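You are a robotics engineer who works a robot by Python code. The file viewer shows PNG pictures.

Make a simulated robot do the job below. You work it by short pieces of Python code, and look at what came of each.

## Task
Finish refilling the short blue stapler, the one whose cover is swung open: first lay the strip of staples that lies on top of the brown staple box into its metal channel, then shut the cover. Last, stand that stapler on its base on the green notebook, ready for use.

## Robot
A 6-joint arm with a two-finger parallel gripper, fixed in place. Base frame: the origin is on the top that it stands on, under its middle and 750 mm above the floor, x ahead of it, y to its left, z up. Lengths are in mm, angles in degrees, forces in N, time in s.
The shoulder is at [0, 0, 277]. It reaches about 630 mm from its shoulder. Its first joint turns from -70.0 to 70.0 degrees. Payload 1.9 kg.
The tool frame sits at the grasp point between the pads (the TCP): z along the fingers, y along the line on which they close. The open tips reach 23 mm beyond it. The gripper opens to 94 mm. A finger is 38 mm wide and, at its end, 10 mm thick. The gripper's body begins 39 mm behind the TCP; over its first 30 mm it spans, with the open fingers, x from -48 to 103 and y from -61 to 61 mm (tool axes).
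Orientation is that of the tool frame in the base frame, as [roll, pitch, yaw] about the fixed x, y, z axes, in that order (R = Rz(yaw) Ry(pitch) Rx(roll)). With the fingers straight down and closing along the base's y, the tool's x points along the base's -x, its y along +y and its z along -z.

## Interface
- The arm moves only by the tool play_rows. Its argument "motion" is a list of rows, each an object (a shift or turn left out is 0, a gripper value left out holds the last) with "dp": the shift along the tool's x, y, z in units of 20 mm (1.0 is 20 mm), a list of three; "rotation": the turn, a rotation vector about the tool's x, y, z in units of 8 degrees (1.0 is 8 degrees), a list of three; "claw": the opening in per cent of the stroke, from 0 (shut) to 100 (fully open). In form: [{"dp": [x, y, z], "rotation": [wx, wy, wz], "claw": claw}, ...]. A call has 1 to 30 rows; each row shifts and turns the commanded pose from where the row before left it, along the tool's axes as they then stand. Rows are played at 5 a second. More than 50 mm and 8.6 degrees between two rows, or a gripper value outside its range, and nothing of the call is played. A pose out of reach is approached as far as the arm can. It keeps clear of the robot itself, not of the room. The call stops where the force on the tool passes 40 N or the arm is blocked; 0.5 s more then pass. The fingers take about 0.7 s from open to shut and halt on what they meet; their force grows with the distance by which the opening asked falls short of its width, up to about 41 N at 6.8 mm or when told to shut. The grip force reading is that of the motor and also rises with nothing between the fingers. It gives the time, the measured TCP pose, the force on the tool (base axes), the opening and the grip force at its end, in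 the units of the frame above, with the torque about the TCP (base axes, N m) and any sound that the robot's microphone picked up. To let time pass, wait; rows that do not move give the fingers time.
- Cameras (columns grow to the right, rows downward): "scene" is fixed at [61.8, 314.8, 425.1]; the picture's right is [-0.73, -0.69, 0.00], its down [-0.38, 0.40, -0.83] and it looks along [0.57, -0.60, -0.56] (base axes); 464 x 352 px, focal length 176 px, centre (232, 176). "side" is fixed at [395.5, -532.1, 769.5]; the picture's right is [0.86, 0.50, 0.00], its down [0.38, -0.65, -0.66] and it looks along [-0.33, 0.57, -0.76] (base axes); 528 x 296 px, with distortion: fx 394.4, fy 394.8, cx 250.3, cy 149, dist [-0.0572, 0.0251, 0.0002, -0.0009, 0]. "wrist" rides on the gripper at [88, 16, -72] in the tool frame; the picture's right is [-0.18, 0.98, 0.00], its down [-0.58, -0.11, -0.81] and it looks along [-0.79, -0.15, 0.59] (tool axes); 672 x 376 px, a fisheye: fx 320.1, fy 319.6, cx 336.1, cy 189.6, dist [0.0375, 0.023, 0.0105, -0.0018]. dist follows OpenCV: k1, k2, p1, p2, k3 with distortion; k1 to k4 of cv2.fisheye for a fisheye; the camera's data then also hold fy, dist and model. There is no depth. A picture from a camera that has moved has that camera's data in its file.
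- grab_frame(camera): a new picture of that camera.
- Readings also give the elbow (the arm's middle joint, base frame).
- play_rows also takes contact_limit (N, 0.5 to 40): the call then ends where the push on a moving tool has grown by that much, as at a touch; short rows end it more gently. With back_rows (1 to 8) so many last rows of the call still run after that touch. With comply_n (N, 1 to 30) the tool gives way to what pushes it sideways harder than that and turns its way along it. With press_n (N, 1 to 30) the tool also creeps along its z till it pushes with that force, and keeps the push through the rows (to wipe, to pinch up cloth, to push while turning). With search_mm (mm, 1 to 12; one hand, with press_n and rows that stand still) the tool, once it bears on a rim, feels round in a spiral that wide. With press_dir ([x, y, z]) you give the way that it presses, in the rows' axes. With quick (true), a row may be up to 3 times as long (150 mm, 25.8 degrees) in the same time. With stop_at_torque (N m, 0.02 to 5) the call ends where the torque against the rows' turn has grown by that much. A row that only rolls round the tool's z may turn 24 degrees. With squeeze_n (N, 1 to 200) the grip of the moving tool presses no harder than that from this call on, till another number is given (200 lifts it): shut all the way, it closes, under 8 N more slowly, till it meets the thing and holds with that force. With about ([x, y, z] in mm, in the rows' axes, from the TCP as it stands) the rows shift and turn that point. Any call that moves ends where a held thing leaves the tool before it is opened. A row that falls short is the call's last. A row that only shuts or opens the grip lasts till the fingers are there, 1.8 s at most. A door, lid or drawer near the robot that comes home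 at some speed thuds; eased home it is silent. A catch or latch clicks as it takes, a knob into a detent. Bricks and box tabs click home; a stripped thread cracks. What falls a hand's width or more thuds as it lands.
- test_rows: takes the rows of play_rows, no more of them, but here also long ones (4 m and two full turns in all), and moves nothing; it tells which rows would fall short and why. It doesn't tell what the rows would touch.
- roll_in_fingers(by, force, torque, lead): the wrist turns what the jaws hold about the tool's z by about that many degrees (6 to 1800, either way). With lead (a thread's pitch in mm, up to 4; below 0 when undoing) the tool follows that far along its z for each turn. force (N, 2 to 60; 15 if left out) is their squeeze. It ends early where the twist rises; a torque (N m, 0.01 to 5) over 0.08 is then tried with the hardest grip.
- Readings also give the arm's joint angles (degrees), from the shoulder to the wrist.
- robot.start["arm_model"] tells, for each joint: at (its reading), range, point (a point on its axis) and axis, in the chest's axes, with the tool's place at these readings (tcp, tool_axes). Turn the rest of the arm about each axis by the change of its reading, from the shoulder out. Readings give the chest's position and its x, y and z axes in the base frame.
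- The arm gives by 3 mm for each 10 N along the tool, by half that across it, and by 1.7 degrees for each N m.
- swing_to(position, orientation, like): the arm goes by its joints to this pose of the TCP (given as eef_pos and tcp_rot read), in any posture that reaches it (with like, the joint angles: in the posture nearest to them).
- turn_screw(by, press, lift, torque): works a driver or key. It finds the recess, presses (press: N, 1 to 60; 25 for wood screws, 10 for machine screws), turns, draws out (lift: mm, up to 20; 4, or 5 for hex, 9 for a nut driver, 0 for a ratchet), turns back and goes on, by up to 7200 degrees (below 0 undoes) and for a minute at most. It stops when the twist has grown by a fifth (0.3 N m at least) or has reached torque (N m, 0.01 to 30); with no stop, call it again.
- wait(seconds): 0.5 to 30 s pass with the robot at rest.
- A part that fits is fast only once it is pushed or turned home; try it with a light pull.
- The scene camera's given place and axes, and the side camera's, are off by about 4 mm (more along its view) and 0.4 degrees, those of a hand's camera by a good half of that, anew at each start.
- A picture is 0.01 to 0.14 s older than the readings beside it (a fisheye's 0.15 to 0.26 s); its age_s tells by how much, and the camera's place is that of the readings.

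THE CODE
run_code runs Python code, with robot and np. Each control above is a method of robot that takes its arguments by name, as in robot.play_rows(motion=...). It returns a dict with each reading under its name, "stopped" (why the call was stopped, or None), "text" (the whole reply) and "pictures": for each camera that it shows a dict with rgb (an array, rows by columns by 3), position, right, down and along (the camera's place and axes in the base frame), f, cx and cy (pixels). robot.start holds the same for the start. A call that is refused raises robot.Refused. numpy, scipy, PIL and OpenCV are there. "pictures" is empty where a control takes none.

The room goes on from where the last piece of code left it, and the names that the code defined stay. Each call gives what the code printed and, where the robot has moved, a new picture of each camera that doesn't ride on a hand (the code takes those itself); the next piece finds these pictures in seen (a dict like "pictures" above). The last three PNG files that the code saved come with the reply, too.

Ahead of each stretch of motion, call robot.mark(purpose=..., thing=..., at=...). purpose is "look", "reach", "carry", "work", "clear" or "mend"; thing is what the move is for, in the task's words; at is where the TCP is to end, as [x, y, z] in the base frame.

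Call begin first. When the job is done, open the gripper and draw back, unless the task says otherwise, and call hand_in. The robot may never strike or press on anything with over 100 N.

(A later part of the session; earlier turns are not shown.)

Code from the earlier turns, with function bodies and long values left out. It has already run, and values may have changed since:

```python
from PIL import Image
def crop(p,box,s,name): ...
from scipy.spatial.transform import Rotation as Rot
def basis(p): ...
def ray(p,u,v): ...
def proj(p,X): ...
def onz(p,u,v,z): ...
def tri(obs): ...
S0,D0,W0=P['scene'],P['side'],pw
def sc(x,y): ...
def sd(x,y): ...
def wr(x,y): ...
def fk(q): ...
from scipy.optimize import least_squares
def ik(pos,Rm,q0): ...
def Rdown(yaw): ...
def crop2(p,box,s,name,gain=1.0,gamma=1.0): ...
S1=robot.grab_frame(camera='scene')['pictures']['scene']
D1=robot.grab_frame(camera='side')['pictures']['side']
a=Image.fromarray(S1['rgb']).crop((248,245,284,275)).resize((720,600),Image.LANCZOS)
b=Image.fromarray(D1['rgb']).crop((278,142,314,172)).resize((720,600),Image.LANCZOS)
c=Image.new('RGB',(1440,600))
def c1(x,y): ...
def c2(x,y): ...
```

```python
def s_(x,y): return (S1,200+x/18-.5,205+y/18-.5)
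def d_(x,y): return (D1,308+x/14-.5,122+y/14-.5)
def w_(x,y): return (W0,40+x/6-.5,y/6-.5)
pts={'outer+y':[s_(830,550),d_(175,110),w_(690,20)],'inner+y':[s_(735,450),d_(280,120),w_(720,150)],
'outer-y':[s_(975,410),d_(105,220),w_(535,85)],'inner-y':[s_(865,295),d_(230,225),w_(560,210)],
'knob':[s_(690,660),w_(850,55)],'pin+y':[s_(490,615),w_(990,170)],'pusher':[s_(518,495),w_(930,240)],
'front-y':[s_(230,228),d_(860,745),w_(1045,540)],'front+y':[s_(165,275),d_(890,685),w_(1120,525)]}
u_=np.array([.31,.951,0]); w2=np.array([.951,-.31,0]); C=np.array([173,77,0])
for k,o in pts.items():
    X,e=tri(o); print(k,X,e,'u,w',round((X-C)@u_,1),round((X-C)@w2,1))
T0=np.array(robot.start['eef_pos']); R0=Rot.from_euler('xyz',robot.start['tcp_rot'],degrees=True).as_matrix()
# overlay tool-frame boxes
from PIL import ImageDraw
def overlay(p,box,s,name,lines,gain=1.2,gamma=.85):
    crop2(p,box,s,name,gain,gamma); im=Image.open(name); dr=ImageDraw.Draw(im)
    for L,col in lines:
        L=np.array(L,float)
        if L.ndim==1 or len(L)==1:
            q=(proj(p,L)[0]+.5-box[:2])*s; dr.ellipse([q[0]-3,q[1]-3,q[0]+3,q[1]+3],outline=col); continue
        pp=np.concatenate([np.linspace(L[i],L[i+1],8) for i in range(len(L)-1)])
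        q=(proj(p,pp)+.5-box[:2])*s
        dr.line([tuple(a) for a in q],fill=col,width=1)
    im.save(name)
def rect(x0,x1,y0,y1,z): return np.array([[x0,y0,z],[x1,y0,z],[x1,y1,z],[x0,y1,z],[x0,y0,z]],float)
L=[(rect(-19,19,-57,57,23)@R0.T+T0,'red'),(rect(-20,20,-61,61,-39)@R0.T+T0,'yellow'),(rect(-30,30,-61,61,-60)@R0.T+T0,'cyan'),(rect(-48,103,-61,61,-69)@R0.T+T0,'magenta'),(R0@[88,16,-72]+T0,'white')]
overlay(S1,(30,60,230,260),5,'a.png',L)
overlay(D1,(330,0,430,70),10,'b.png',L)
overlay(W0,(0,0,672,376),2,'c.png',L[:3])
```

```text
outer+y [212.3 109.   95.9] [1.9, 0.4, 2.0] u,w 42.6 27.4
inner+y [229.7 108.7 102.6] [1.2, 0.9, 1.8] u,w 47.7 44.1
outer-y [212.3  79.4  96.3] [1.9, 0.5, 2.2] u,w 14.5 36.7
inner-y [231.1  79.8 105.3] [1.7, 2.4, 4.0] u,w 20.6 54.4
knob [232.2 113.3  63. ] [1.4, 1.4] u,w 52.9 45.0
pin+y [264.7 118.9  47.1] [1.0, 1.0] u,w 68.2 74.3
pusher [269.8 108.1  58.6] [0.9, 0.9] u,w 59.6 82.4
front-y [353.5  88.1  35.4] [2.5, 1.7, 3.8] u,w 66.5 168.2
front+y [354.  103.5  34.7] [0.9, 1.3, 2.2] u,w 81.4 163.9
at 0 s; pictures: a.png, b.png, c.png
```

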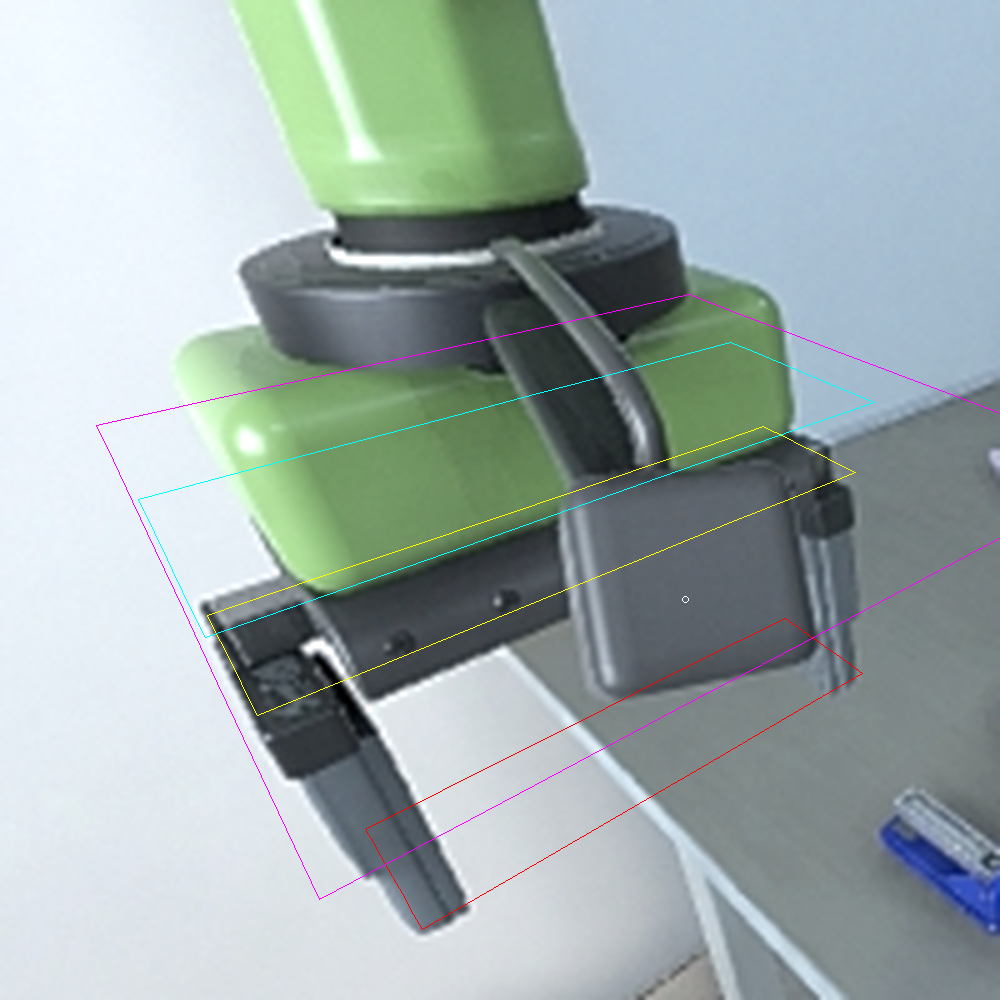

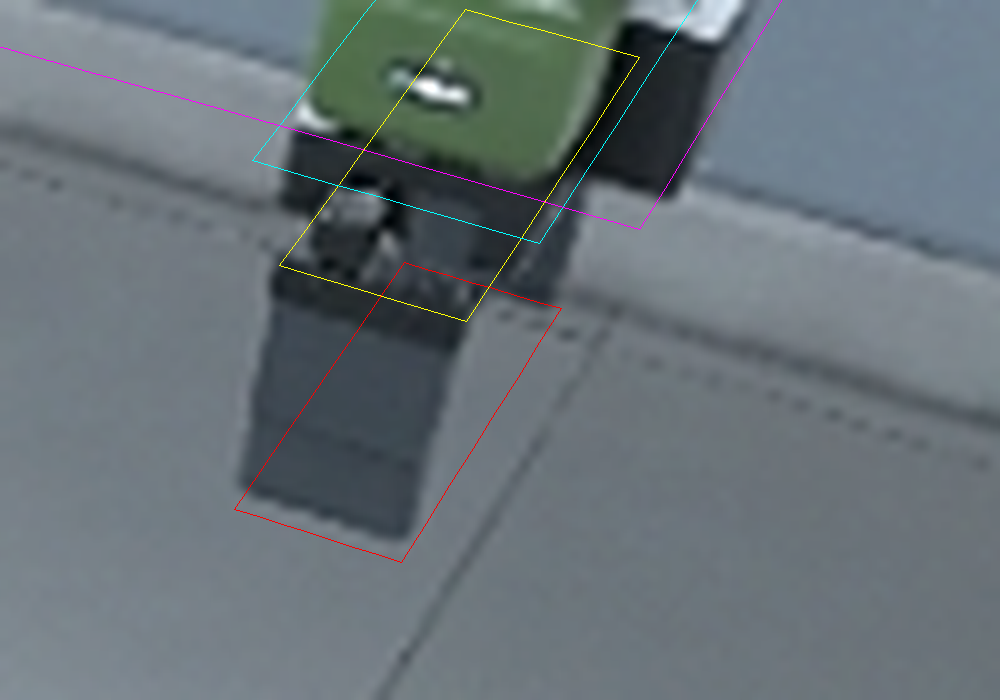

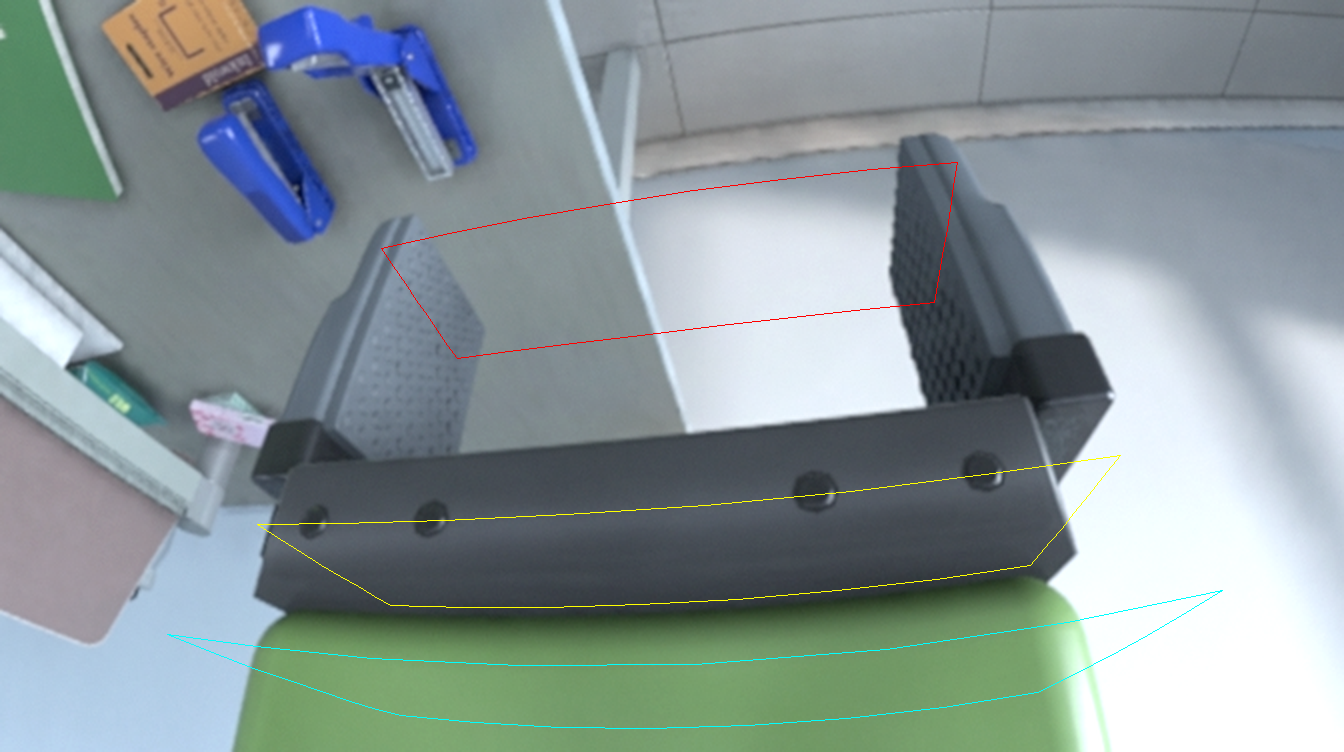

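```python
a=Image.fromarray(W0['rgb']).crop((180,95,260,185)).resize((720,810),Image.LANCZOS)
b=Image.fromarray((np.clip(W0['rgb']/255.,0,1)**.6*255).astype(np.uint8)).crop((425,58,505,148)).resize((720,810),Image.LANCZOS)
c=Image.new('RGB',(1440,810)); c.paste(a,(0,0)); c.paste(b,(720,0)); c.save('a.png')
print(R0.T@(W0['position']-T0)); 
np.set_printoptions(precision=3)
print(basis(W0)@R0)
np.set_printoptions(precision=1)
for X in [(19,-47,23),(-19,-47,23),(19,47,23),(-19,47,23)]: print(X,proj(W0,R0@X+T0))
def Rtool(yaw,lean=0,roll=0):
    # lean>0: body leans away from the camera side (fingers point toward tool +x side)
    return Rdown(yaw)@Rot.from_rotvec([0,np.radians(lean),0]).as_matrix()@Rot.from_rotvec([np.radians(roll),0,0]).as_matrix()
print(Rtool(72,5)[:,2]*100)
for pos,Rm in [((166,55,25),Rtool(72,5)),((166,55,130),Rtool(72,5)),((190,130,150),Rtool(72,5)),((347,96,58),Rtool(181,0))]:
    print(pos,ik(np.array(pos,float),Rm,np.array([-20,50,0,130,0,0,100 if Rm[1,0]>.5 else 0])))
```

```text
[ 89.3  17.8 -71.7]
[[-0.184  0.983  0.002]
 [-0.582 -0.107 -0.806]
 [-0.792 -0.149  0.592]]
(19, -47, 23) [[210.6 119.1]]
(-19, -47, 23) [[246.1 176.5]]
(19, 47, 23) [[451.9  82.9]]
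(-19, 47, 23) [[445.4 152.8]]
[  2.7   8.3 -99.6]
(166, 55, 25) (array([-14.3,  60.4,  -0. , 146.3,   0.2, -34.4, 138.7]), np.float64(4.083582469638213e-07))
(166, 55, 130) (array([-14.3,  26. ,  -0. , 151.8,  96.3,   4.9,  23.6]), np.float64(1.5132591912636152e-05))
(190, 130, 150) (array([-32. ,  25. ,   0. , 136.3, 196.7, -17.6, -47.3]), np.float64(4.380513894730614e-06))
(347, 96, 58) (array([-15.5,  59.7,   0. ,  89.2,  -9.2,  36. ,   5.2]), np.float64(4.7491138315493847e-07))
at 0 s; pictures: a.png
```

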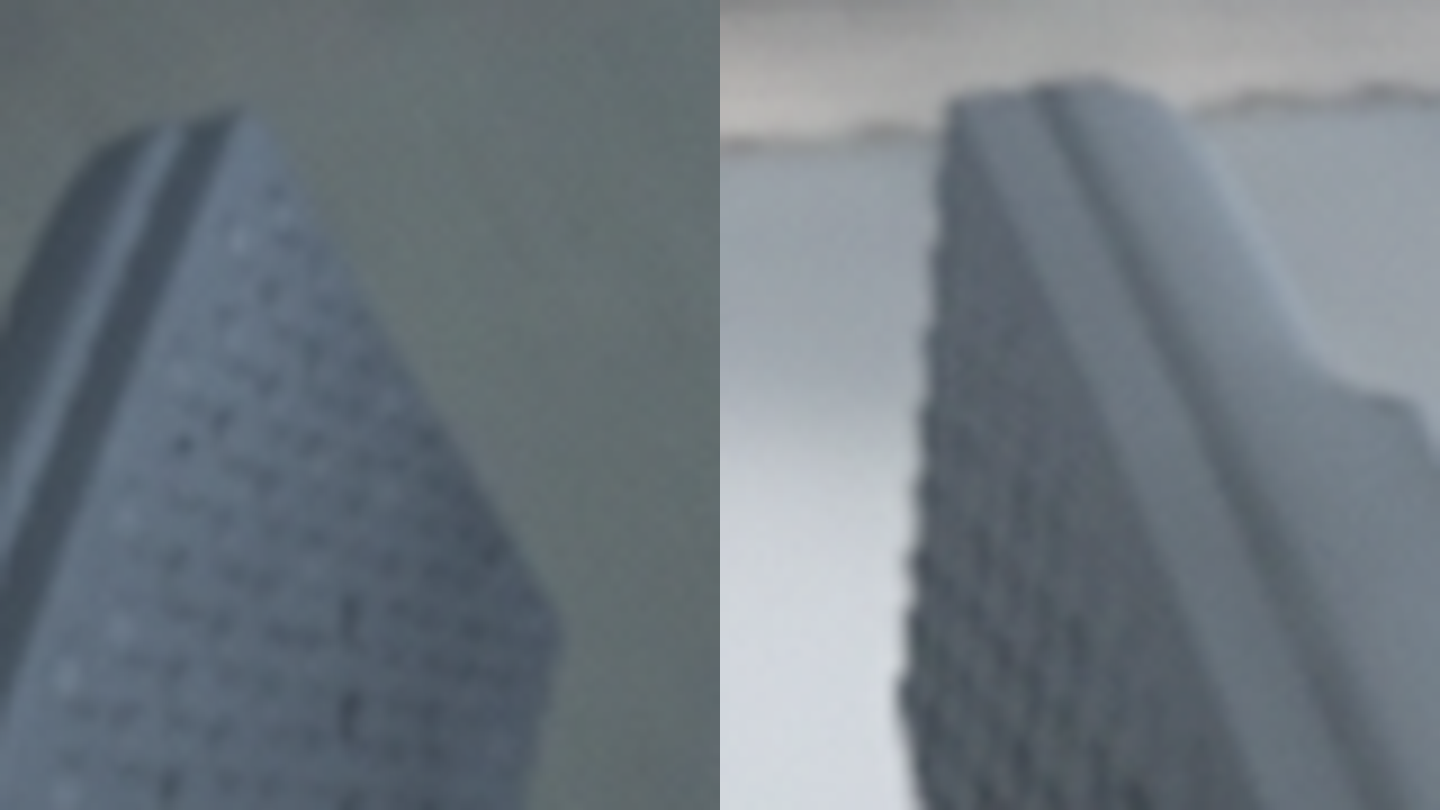

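```python
from scipy.spatial.transform import Slerp
state={'r':robot.start}
def pose(r=None):
    r=r or state['r']; return np.array(r['eef_pos'],float),Rot.from_euler('xyz',r['tcp_rot'],degrees=True).as_matrix()
def rows_from(poses,claws=None,start=None):
    p0,Ra=start or pose(); rows=[]
    for i,(p,Rm) in enumerate(poses):
        row={'dp':[float(a) for a in Ra.T@(np.array(p)-p0)/20],'rotation':[float(a) for a in np.degrees(Rot.from_matrix(Ra.T@Rm).as_rotvec())/8]}
        if claws is not None and claws[i] is not None: row['claw']=float(claws[i])
        rows.append(row); p0,Ra=np.array(p,float),Rm
    return rows
def seg(a,b,n,ease=False):
    (p0,Ra),(p1,Rb)=a,b; sl=Slerp([0,1],Rot.from_matrix([Ra,Rb])); out=[]
    for i in range(1,n+1):
        t=i/n; s=(0.5*t+0.5*(3*t*t-2*t**3)) if ease else t
        out.append((np.array(p0)+(np.array(p1,float)-p0)*s,sl(t).as_matrix()))
    return out
def play(poses,claws=None,**kw):
    r=robot.play_rows(motion=rows_from(poses,claws),**kw); state['r']=r; print(r['text']); return r
def joints_along(poses,q=None):
    q=np.array(q if q is not None else state['r']['joint angles'],float)
    for p,Rm in poses:
        q,e=ik(np.array(p,float),Rm,q); print(np.array(p),q,round(e,2))
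views=[]
def look(name=None):
    w=robot.grab_frame(camera='wrist')['pictures']['wrist']; w['pose']=pose(); w['gw']=state['r']['gripper_width']; views.append(w)
    if name: crop2(w,(0,0,672,376),2,name)
    return w
W0['pose']=(T0,R0); W0['gw']=93.9; views.append(W0)
path=seg(pose(),((194,138,150),Rtool(72)),14,True)
claws=list(np.linspace(100,34,15)[1:])
print(robot.test_rows(motion=rows_from(path,claws))['text'])
robot.mark(purpose='reach',thing='strip of staples',at=[166,56,25])
r=play(path,claws)
W1=look('a.png')
```

```text
every row is in reach
clock: 3.5
eef_pos: [192.5, 138.0, 148.8]
tcp_rot: [180.0, 0.0, 72.0]
force: [0.6, -0.5, 0.5]
torque: [0.0, -0.01, -0.02]
gripper_width: 32.2
grip_force: 0.1
joint angles: [-35.5, 27.2, 0.0, 131.0, -6.3, 25.2, 137.1]
elbow: [113.6, 80.0, 498.2]
joints allow a turn about the tool's z of: [30.0, -310.0]
chest position: [-0.4, -0.3, 276.1]
chest axes: [[1.0, 0.0, 0.0], [0.0, 1.0, 0.0], [0.0, 0.0, 1.0]]
at 4 s; pictures: scene, side, a.png
```

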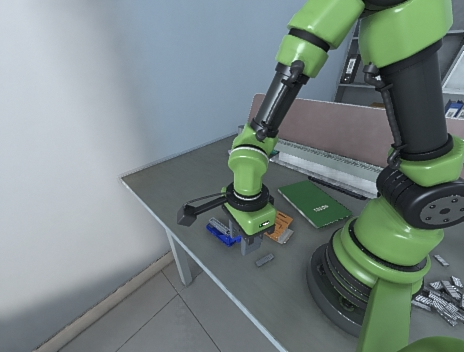

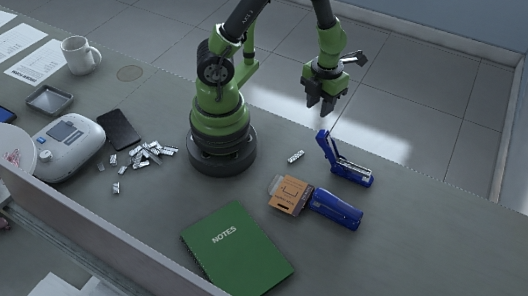

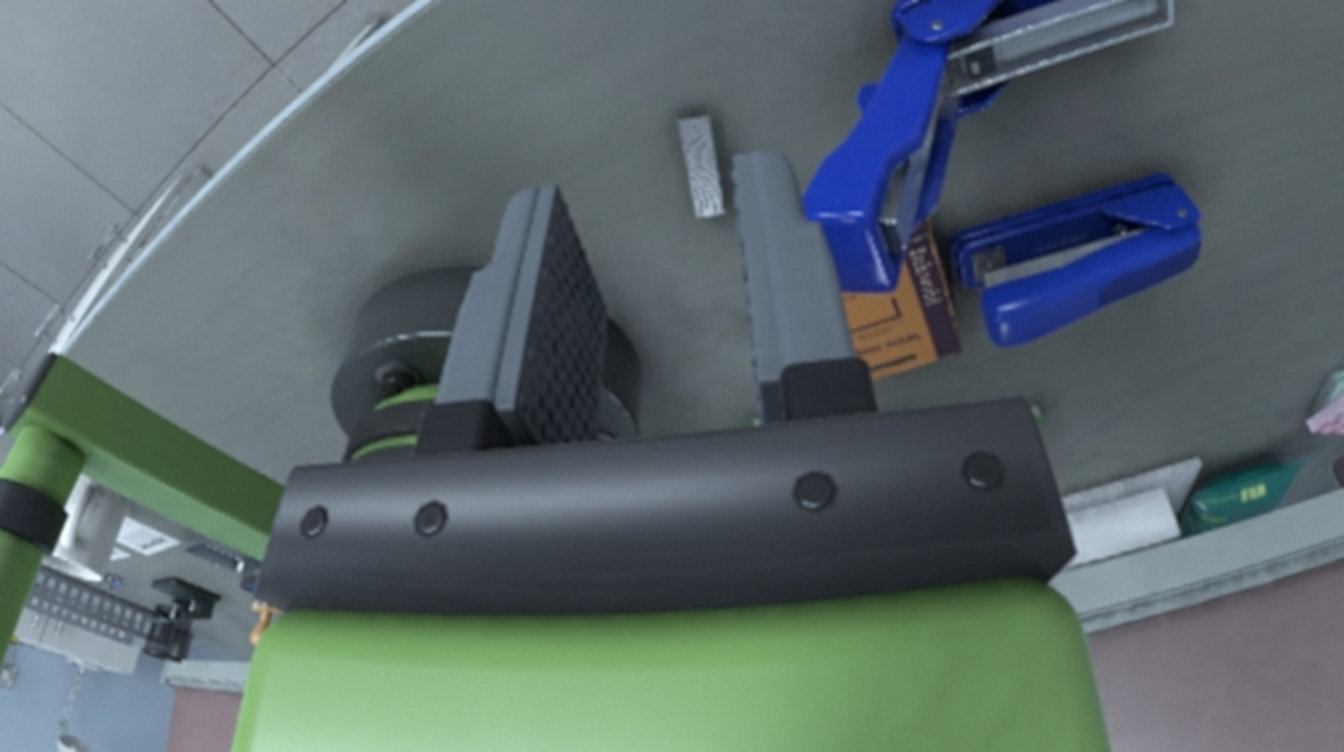

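```python
crop2(W1,(320,45,400,125),12,'a.png',1.2,.9)
crop2(W1,(395,0,605,160),7,'b.png',1.3,.8)
a=Image.fromarray((np.clip(W1['rgb']/255.,0,1)**.6*255).astype(np.uint8)).crop((245,85,325,175)).resize((720,810),Image.LANCZOS)
a.save('c.png')
T1,R1=W1['pose']; print(R1.T@(W1['position']-T1))
```

```text
[ 88.1  15.  -72.2]
at 4 s; pictures: a.png, b.png, c.png
```

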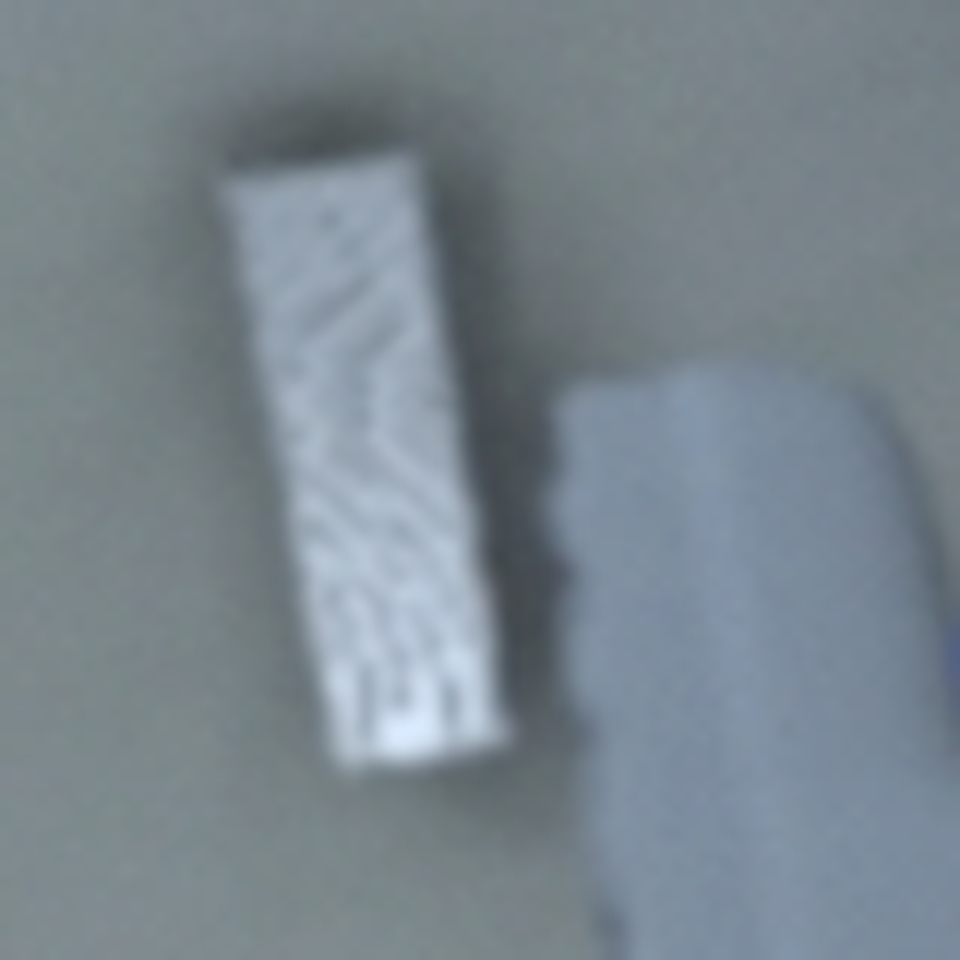

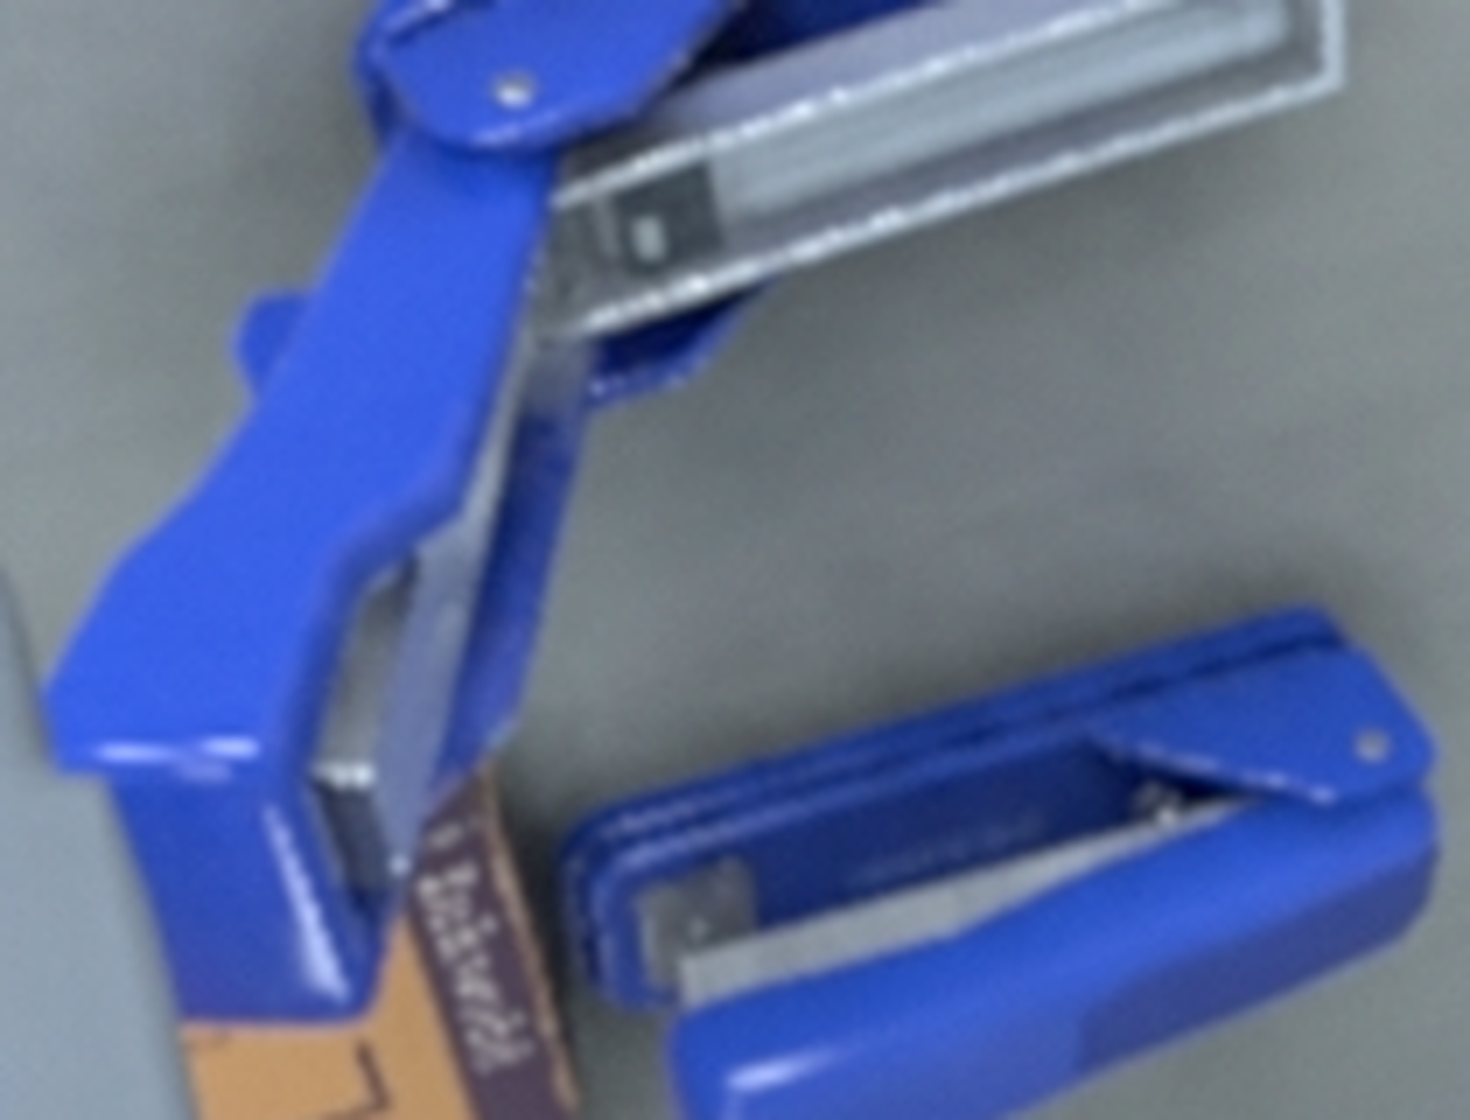

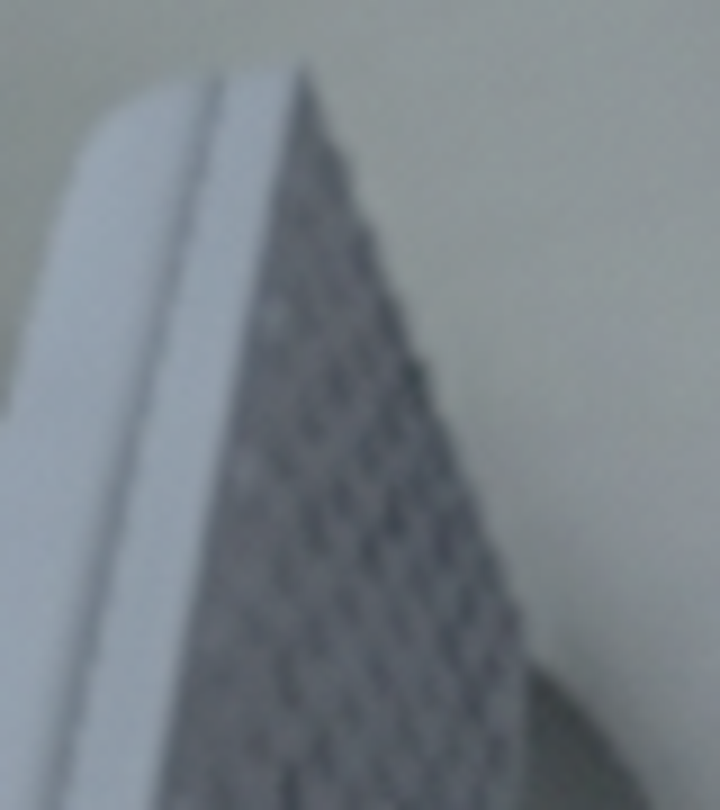

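```python
Bn=basis(W0)@R0; Bn=Rot.from_matrix(Bn).as_matrix()
Bn1=Rot.from_matrix(basis(W1)@R1).as_matrix()
print(np.degrees(Rot.from_matrix(Bn@Bn1.T).as_rotvec()))
def camtool(t,rv=(0,0,0)):
    B=Rot.from_rotvec(np.radians(rv)).as_matrix()@Bn1
    c={k:W0[k] for k in ('f','fy','cx','cy','dist','model')}
    c.update(position=np.array(t,float),right=B[0],down=B[1],along=B[2]); return c
FO=[((1,-46.95),(206.7,106.2)),((-1,-46.95),(241.9,162.8)),((1,46.95),(450.0,68.6)),((-1,46.95),(444.2,133.6)),
    ((1,-16.1),(278.1,91.7)),((-1,-16.1),(303.2,153.9)),((1,16.1),(365.6,76.6))]
def fres(x,free):
    c=camtool(x[:3],x[3:6]); res=[]
    for (sx,y),uv in FO: res+=list(proj(c,[sx*(19+x[6]),y+np.sign(y)*x[8],23+x[7]])[0]-uv)
    return np.r_[np.array(res)/.7,(x[:3]-[88,16,-72])/2.5,x[3:6]/.25,x[6]/free[0],x[7]/free[1],x[8]/free[2]]
np.set_printoptions(precision=2)
for free in [(.01,.01,.01),(1,.01,.5),(1,10,.5)]:
    s=least_squares(fres,np.r_[88,16,-72,0,0,0,0,0,0.],args=(free,)); print(s.x,s.cost); print(s.fun[:14]*.7)
def a1(x,y): return (W1,320+x/12-.5,45+y/12-.5)
for z in (6,): print([onz(*a1(*a),z) for a in [(222,180),(417,152),(510,742),(338,772)]])
def b1(x,y): return (W1,395+x/7-.5,y/7-.5)
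for k,o in {'pin':[b1(513,90),w_(990,170),d_(380,615)][:2],'pusher':[b1(648,238),w_(930,240)],'front-y':[b1(1340,88),w_(1045,540)],'pin2':[b1(1372,745),w_(715,668)],'outer+y':[b1(48,695),w_(690,20)],'inner-y':[b1(370,1015),w_(560,210)]}.items(): print(k,*tri(o))
```

```text
[-0.1  0.1  0. ]
[ 86.22  17.39 -74.01   0.88  -0.28  -0.41  -0.01   0.     0.  ] 51.58762693120563
[ 0.13 -1.02  1.11  1.28 -0.89 -2.29 -0.99  4.69  0.65 -1.87  1.27  1.3
 -0.9  -0.85]
[ 84.42  17.78 -75.07   0.17  -0.    -0.37  -1.31   0.     0.34] 12.601759785981095
[ 0.56  0.52 -0.81 -0.5  -0.36 -1.12  0.35  1.97  0.45 -0.27 -0.31 -0.76
  0.1   0.42]
[ 84.51  17.79 -72.2    0.13  -0.    -0.37  -1.29   3.13   0.4 ] 11.831046861467632
[ 0.65  0.5  -0.76 -0.51 -0.44 -1.13  0.3   1.95  0.41 -0.27 -0.37 -0.76
  0.2   0.4 ]
[array([174.3 , 104.59,   6.  ]), array([186.06, 100.68,   6.  ]), array([170.46,  54.26,   6.  ]), array([158.38,  57.5 ,   6.  ])]
pin [272.76 107.36  22.83] [1.9, 1.9]
pusher [281.06  90.69  27.55] [1.2, 1.2]
front-y [375.5   61.13  -5.48] [0.1, 0.1]
pin2 [376.86 -32.65  10.35] [0.4, 0.4]
outer+y [213.83  97.3   73.67] [2.5, 2.5]
inner-y [230.18  69.04  92.18] [1.5, 1.5]
at 4 s; pictures: none, as the robot has not moved
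```

```python
NOM=np.array([88,16,-72.])
def wpose(w):
    Rt=Rot.from_matrix(basis(w).T@Bn1).as_matrix()
    return np.array(w['position'])-Rt@NOM,Rt
def wcam(w,t,rv,dT=(0,0,0)):
    T,Rt=wpose(w); c=camtool(t,rv); B=basis(c)@Rt.T
    c.update(position=T+np.array(dT)+Rt@np.array(t),right=B[0],down=B[1],along=B[2],rgb=w['rgb']); return c
def fcam(p,dt,rv):
    c=dict(p); B=Rot.from_rotvec(np.radians(rv)).as_matrix()@Rot.from_matrix(basis(p)).as_matrix()
    c.update(position=np.array(p['position'])+dt,right=B[0],down=B[1],along=B[2]); return c
def tag(o):
    p=o[0]
    for i,w in enumerate(views):
        if p is w: return (i,o[1],o[2])
    return ('side' if p.get('model')=='radial' else 'scene',o[1],o[2])
OBS={
's1':[a1(222,180),c2(1190,160),c1(225,415)],'s2':[a1(417,152),c2(1245,205),c1(160,345)],'s3':[a1(510,742),c2(975,405),c1(460,175)],'s4':[a1(338,772),c2(915,345),c1(520,235)],
'outer+y':[s_(830,550),d_(175,110),w_(690,20),b1(60,765)],'inner+y':[s_(735,450),d_(280,120),w_(720,150),b1(270,760)],
'outer-y':[s_(975,410),d_(105,220),w_(535,85)],'inner-y':[s_(865,295),d_(230,225),w_(560,210),b1(370,1015)],
'pin+y':[s_(490,615),w_(990,170),b1(513,90)],'pusher':[s_(518,495),w_(930,240),b1(648,238)],
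'front-y':[s_(230,228),d_(860,745),w_(1045,540),b1(1340,88)],'front+y':[s_(165,275),d_(890,685),w_(1120,525)],
'pin2':[b1(1372,745),w_(715,668)],
'slotA':[sc(617,304),sd(271,660),wr(151,77),(W1,914/2-.5,358/2-.5)],'slotB':[sc(675,332),sd(195,624),wr(128,44)],
'bc1':[sc(722,347),sd(128,620),wr(102,27)],'bc2':[sc(585,272),sd(322,712),wr(164,110),(W1,960/2-.5,350/2-.5)],
'nb1':[sc(617,130),(D0,293.5,270.5),wr(116,198)],'nb2':[sc(890,398),(D0,237.5,199.5)]}
OBS={k:[tag(o) for o in v] for k,v in OBS.items()}
ZP={'s1':6,'s2':6,'s3':6,'s4':6}
def BA(OBS,ZP,SG={},verbose=True):
    keys=list(OBS); nv=len(views)
    def cams(x):
        C={'scene':fcam(S0,x[9:12],x[12:15]),'side':fcam(D0,x[15:18],x[18:21])}
        for i,w in enumerate(views): C[i]=wcam(w,x[:3],x[3:6],x[21+3*i:24+3*i])
        return C
    n0=21+3*nv
    x0=np.r_[85,17.5,-74,np.zeros(n0-3)]; C=cams(x0)
    x0=np.r_[x0,np.concatenate([tri([(C[c],u,v) for c,u,v in OBS[k]])[0] if len(OBS[k])>1 else onz(C[OBS[k][0][0]],*OBS[k][0][1:],ZP[k]) for k in keys])]
    def f(x):
        C=cams(x); res=[fres(x[:9],(1,1.0,.5)),x[9:12]/3.5,x[12:15]/.4,x[15:18]/3.5,x[18:21]/.4,x[21:n0]/.6]
        for j,k in enumerate(keys):
            X=x[n0+3*j:n0+3*j+3]
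            for c,u,v in OBS[k]: res.append((proj(C[c],X)[0]-[u,v])/SG.get(k,.6))
            if k in ZP: res.append([(X[2]-ZP[k])/.5])
        return np.concatenate(res)
    s=least_squares(f,x0,loss='soft_l1'); x=s.x; C=cams(x); X={k:x[n0+3*j:n0+3*j+3] for j,k in enumerate(keys)}
    if verbose:
        print('cost',s.cost,'mount',x[:9],'\nscene',x[9:15],'side',x[15:21],'dT',x[21:n0])
        for k in keys: print(k,X[k],[round(float(np.linalg.norm(proj(C[c],X[k])[0]-[u,v])),1) for c,u,v in OBS[k]])
    return x,C,X
SG={k:2.0 for k in ['outer+y','inner+y','outer-y','inner-y']}
xb,CB,XB=BA(OBS,ZP,SG)
sc_=np.mean([XB['s%d'%i] for i in (1,2,3,4)],0); dv=XB['s1']+XB['s2']-XB['s3']-XB['s4']; print(sc_,np.degrees(np.arctan2(dv[1],dv[0])),np.linalg.norm(dv)/2)
```

```text
cost 26.980655007616317 mount [ 85.25  18.03 -76.16  -0.16  -0.01  -0.05  -0.87   0.65   0.76] 
scene [-1.01  1.09  2.22 -0.11 -0.34 -0.23] side [-1.04 -0.2  -1.13  0.13 -0.03 -0.25] dT [-0.47 -0.69  0.07  0.61  0.61 -0.15]
s1 [175.36 100.22   5.93] [0.3, 0.4, 1.1]
s2 [187.08  96.34   5.92] [0.3, 0.7, 0.5]
s3 [171.36  49.47   5.99] [0.2, 0.5, 0.3]
s4 [159.51  53.01   6.22] [0.3, 0.4, 0.7]
outer+y [215.3  104.33  93.21] [0.5, 1.0, 2.8, 1.4]
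inner+y [231.2  105.38 102.28] [1.1, 0.4, 0.6, 0.4]
outer-y [213.07  76.34  94.5 ] [0.4, 0.2, 0.3]
inner-y [231.45  75.99 102.9 ] [0.6, 1.4, 1.4, 0.5]
pin+y [273.98 108.14  28.52] [0.0, 0.1, 0.1]
pusher [280.51  94.9   39.03] [0.3, 0.5, 0.3]
front-y [354.91  84.12  34.78] [0.9, 0.4, 0.4, 0.4]
front+y [356.35 101.19  32.86] [0.4, 0.3, 0.3]
pin2 [368.95 -18.02  28.31] [0.1, 0.2]
slotA [227.31 -80.59  15.68] [0.7, 0.8, 0.3, 1.4]
slotB [201.44 -81.11  15.17] [0.4, 0.1, 0.1]
bc1 [183.19 -90.72  15.74] [0.7, 0.4, 0.4]
bc2 [251.78 -89.45  13.91] [0.1, 0.3, 0.7, 0.4]
nb1 [ 301.62 -203.1     9.5 ] [0.2, 0.4, 0.3]
nb2 [ 116.79 -114.52   11.79] [0.1, 0.0]
[173.33  74.76   6.01] 71.44679210498172 49.61853684894015
at 4 s; pictures: none, as the robot has not moved
```

```python
from scipy.interpolate import CubicSpline, PchipInterpolator
C=np.array([173.3,74.8,0]); hd=71.4
U=np.array([np.cos(np.radians(hd)),np.sin(np.radians(hd)),0]); Wd=np.array([U[1],-U[0],0]); Z=np.array([0,0,1.])
def outlean(p,Rm,a):
    rad=np.array([p[0],p[1],0.]); rad/=np.linalg.norm(rad)
    return Rot.from_rotvec(np.cross(Z,rad)*np.radians(a)).as_matrix()@Rm
# cover as a point cloud
g=np.linspace(0,1,12); cov=[]
for a in g:
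  for b in (0,.5,1):
    for y in np.linspace(75.5,106,7):
        o=np.array([258,y,22])*(1-a)+np.array([211,y,95])*a; i=np.array([282,y,38])*(1-a)+np.array([232,y,104])*a
        cov.append(o*(1-b)+i*b)
cov=np.array(cov)
def gboxes(gw): return {'fing':([-19,-gw/2-14,-45],[19,gw/2+14,24]),'rail':([-24,-49,-62],[24,49,-39]),'green':([-29,-53,-105],[29,53,-58]),'aux':([-48,-20,-100],[-27,20,-48]),'cam':([73,1,-93],[107,35,-60]),'arm':([28,0,-118],[95,30,-88])}
def clear(p,Rm,gw,cloud):
    q=(cloud-p)@Rm; out={}
    for k,(lo,hi) in gboxes(gw).items(): out[k]=round(float(np.linalg.norm(np.maximum(np.maximum(np.array(lo)-q,q-np.array(hi)),0),axis=1).min()),1)
    return out
key=np.array([[66,-1.9,149,0],[25,-1,147,3],[-8,0,140,6],[-22,0,112,6],[-22,0,75,4.5],[-22,0,46,1.5]])
tt=np.array([0,2,4,6,8,10.]); f=PchipInterpolator(tt,key)
path=[]
for t in np.arange(1,11):
    u,w,z,a=f(t); p=C+U*u+Wd*w+Z*z; path.append((p,outlean(p,Rtool(hd),a)))
fin=(C+U*-22+Z*25.5,Rtool(hd))
joints_along(path+[fin])
for p,Rm in path+[fin]: print(clear(p,Rm,28,cov))
print(robot.test_rows(motion=rows_from(path+[fin]))['text'])
```

```text
[186.09 117.39 148.39] [-32.26  25.85  -0.   134.73  -6.11  24.19 134.73] 0.0
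[180.33  98.81 147.  ] [-28.74  25.09  -0.   137.69  -5.89  23.38 131.41] 0.0
[174.98  80.97 144.51] [-24.85  25.03  -0.   139.93  -5.8   23.03 127.61] 0.0
[170.75  67.22 140.  ] [-21.51  25.7   -0.   141.86  -5.36  21.32 124.7 ] 0.0
[167.73  58.25 128.58] [-19.17  28.38  -0.   143.92  -3.94  15.82 123.76] 0.0
[166.28  53.95 112.  ] [-18.    33.07  -0.   144.93  -2.25   9.23 124.22] 0.0
[166.28  53.95  93.58] [-18.    38.51  -0.   145.12  -0.26   2.15 125.78] 0.0
[166.28  53.95  75.  ] [-18.    44.05  -0.   145.22   1.26  -5.52 128.09] 0.0
[166.28  53.95  59.56] [-18.    48.72  -0.   145.28   3.07 -12.47 129.78] 0.0
[166.28  53.95  46.  ] [-18.    52.97  -0.   145.49   4.91 -19.62 131.57] 0.0
[166.28  53.95  25.5 ] [-18.    59.27  -0.   144.39   6.93 -27.4  133.57] 0.0
{'fing': 26.2, 'rail': 82.5, 'green': 101.5, 'aux': 98.8, 'cam': 124.7, 'arm': 134.7}
{'fing': 23.9, 'rail': 79.4, 'green': 98.4, 'aux': 99.6, 'cam': 112.1, 'arm': 129.7}
{'fing': 23.4, 'rail': 75.0, 'green': 93.6, 'aux': 101.6, 'cam': 100.3, 'arm': 124.4}
{'fing': 20.3, 'rail': 69.3, 'green': 87.6, 'aux': 102.8, 'cam': 90.5, 'arm': 117.8}
{'fing': 17.2, 'rail': 58.8, 'green': 76.2, 'aux': 98.3, 'cam': 77.7, 'arm': 105.9}
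{'fing': 18.7, 'rail': 44.0, 'green': 60.1, 'aux': 88.1, 'cam': 60.8, 'arm': 89.2}
{'fing': 17.1, 'rail': 28.1, 'green': 42.6, 'aux': 75.9, 'cam': 43.3, 'arm': 71.6}
{'fing': 15.9, 'rail': 16.2, 'green': 26.1, 'aux': 66.8, 'cam': 26.7, 'arm': 54.7}
{'fing': 15.6, 'rail': 9.5, 'green': 14.6, 'aux': 62.8, 'cam': 14.8, 'arm': 41.5}
{'fing': 17.1, 'rail': 9.9, 'green': 8.7, 'aux': 62.6, 'cam': 8.4, 'arm': 31.5}
{'fing': 26.6, 'rail': 12.1, 'green': 5.7, 'aux': 63.6, 'cam': 6.1, 'arm': 15.1}
every row is in reach
at 4 s; pictures: scene, side
```

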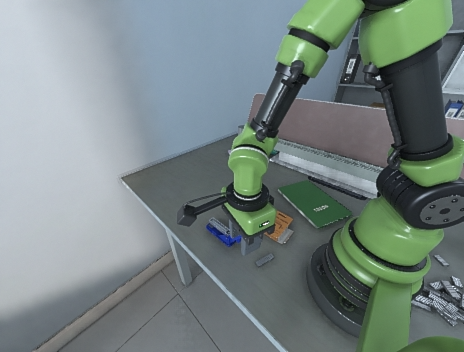

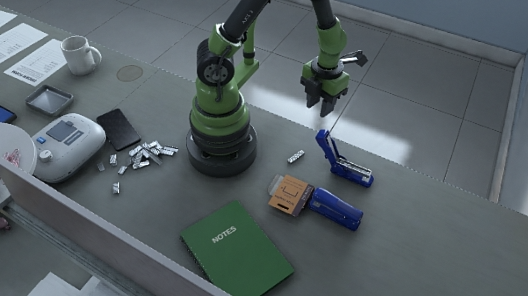

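```python
def best_pose():
    T,Rm=pose(); w=robot.grab_frame(camera='wrist')['pictures']['wrist']; Tw,Rw=wpose(w)
    return (T+Tw)/2, Rot.from_matrix([Rm,Rw]).mean().as_matrix()
def play(poses,claws=None,start=None,**kw):
    r=robot.play_rows(motion=rows_from(poses,claws,start or best_pose()),**kw); state['r']=r; print(r['text']); return r
p=C+U*-22+Z*55
path2=path[:8]+[(C+U*-22+Z*62,outlean(p,Rtool(hd),3.2)),(p,outlean(p,Rtool(hd),2.5))]
r=play(path2)
W2=look('a.png')
print(wpose(W2)[0], fk(r['joint angles'])[0])
crop2(seen['scene'] if False else robot.grab_frame(camera='scene')['pictures']['scene'],(190,170,330,290),7,'b.png',1.3,.8)
crop2(robot.grab_frame(camera='side')['pictures']['side'],(255,70,385,200),7,'c.png',1.4,.8)
```

```text
clock: 6.0
eef_pos: [166.5, 52.9, 56.7]
tcp_rot: [-177.7, 1.6, 71.5]
force: [0.1, -0.1, -0.1]
torque: [0.03, 0.02, 0.03]
gripper_width: 32.2
grip_force: 0.0
joint angles: [-17.8, 49.9, 0.0, 145.3, 3.4, -14.3, 130.2]
elbow: [202.2, 64.7, 425.6]
joints allow a turn about the tool's z of: [40.0, -110.0]
chest position: [-0.4, -0.3, 276.1]
chest axes: [[1.0, 0.0, 0.0], [0.0, 1.0, 0.0], [0.0, 0.0, 1.0]]
[166.77  53.79  55.11] [166.41  53.45  55.74]
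at 6 s; pictures: scene, side, a.png, b.png, c.png
```

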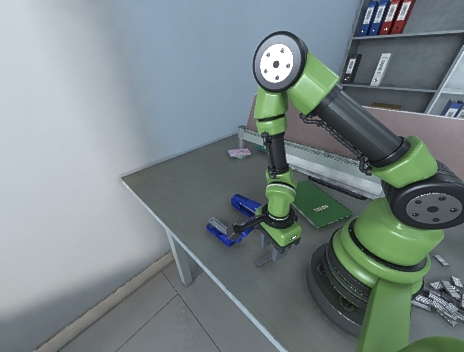

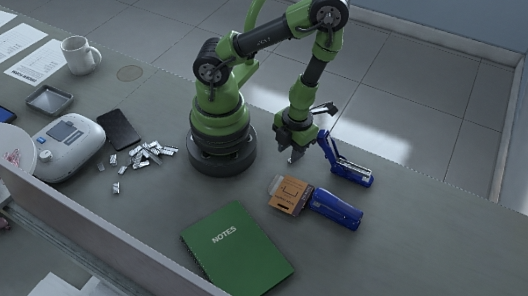

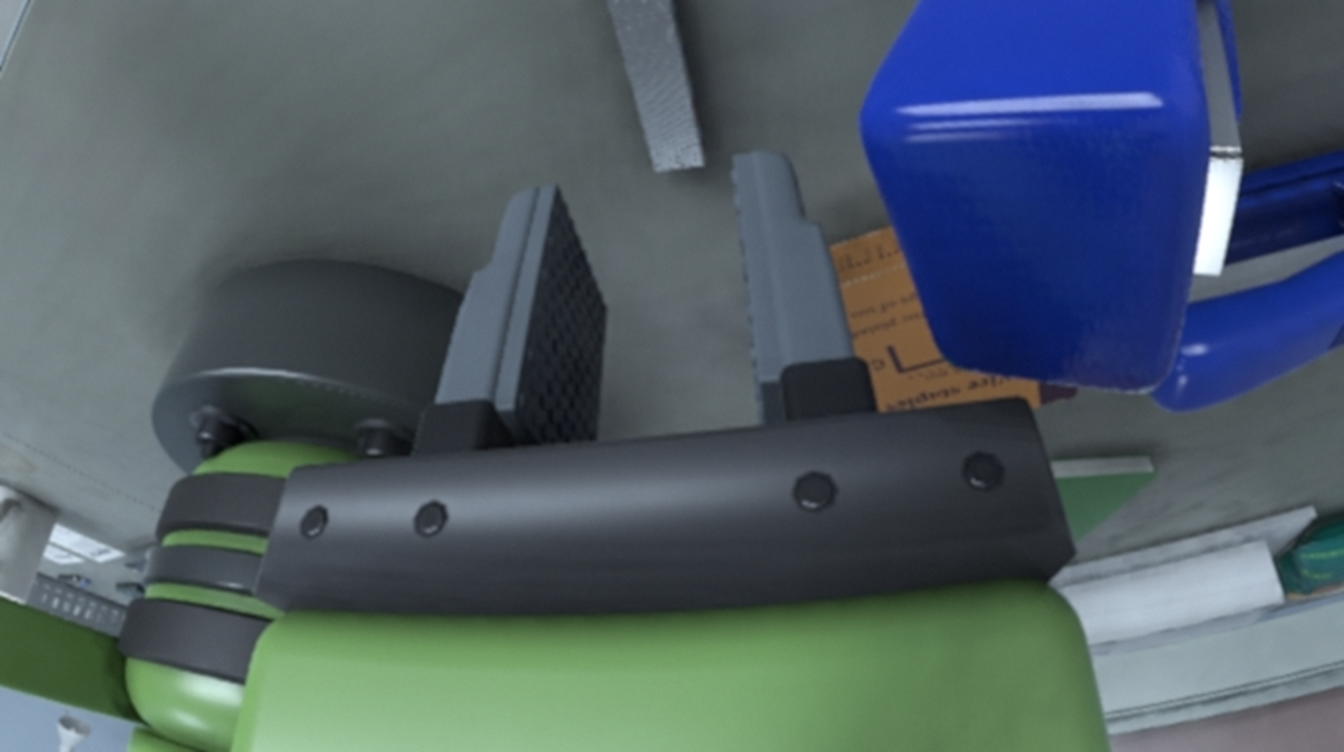

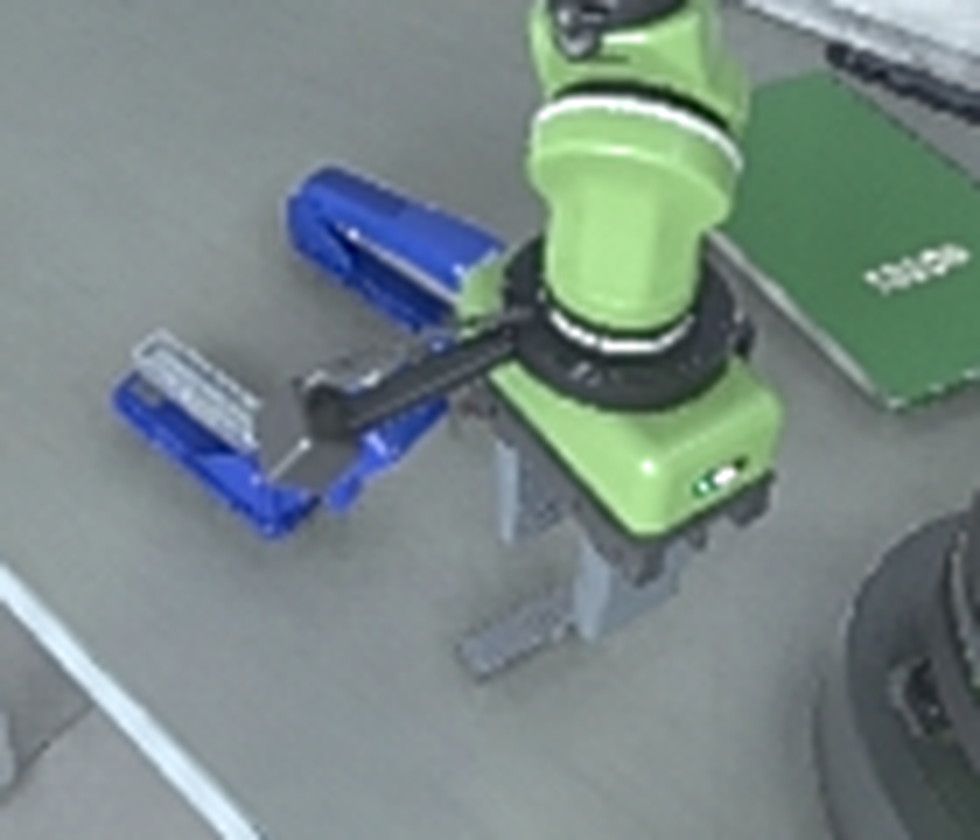

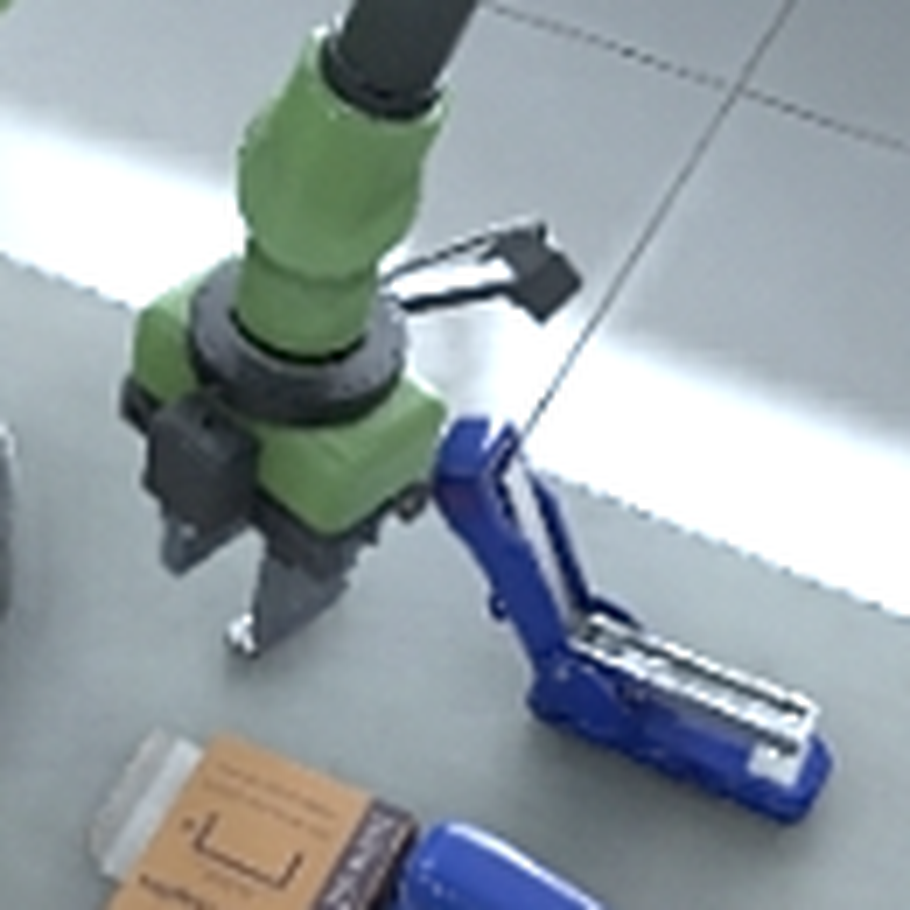

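```python
c2w=wcam(W2,xb[:3],xb[3:6])
L=[(np.array([XB[k] for k in ('s1','s2','s3','s4','s1')]),'red')]
overlay(c2w,(285,0,385,100),10,'a.png',L,1.4,.8)
L=[(np.array([XB[k] for k in ('outer+y','inner+y','inner-y','outer-y','outer+y')]),'red')]
overlay(c2w,(400,0,672,230),4,'b.png',L,1.2,.8)
```

```text
at 6 s; pictures: a.png, b.png
```

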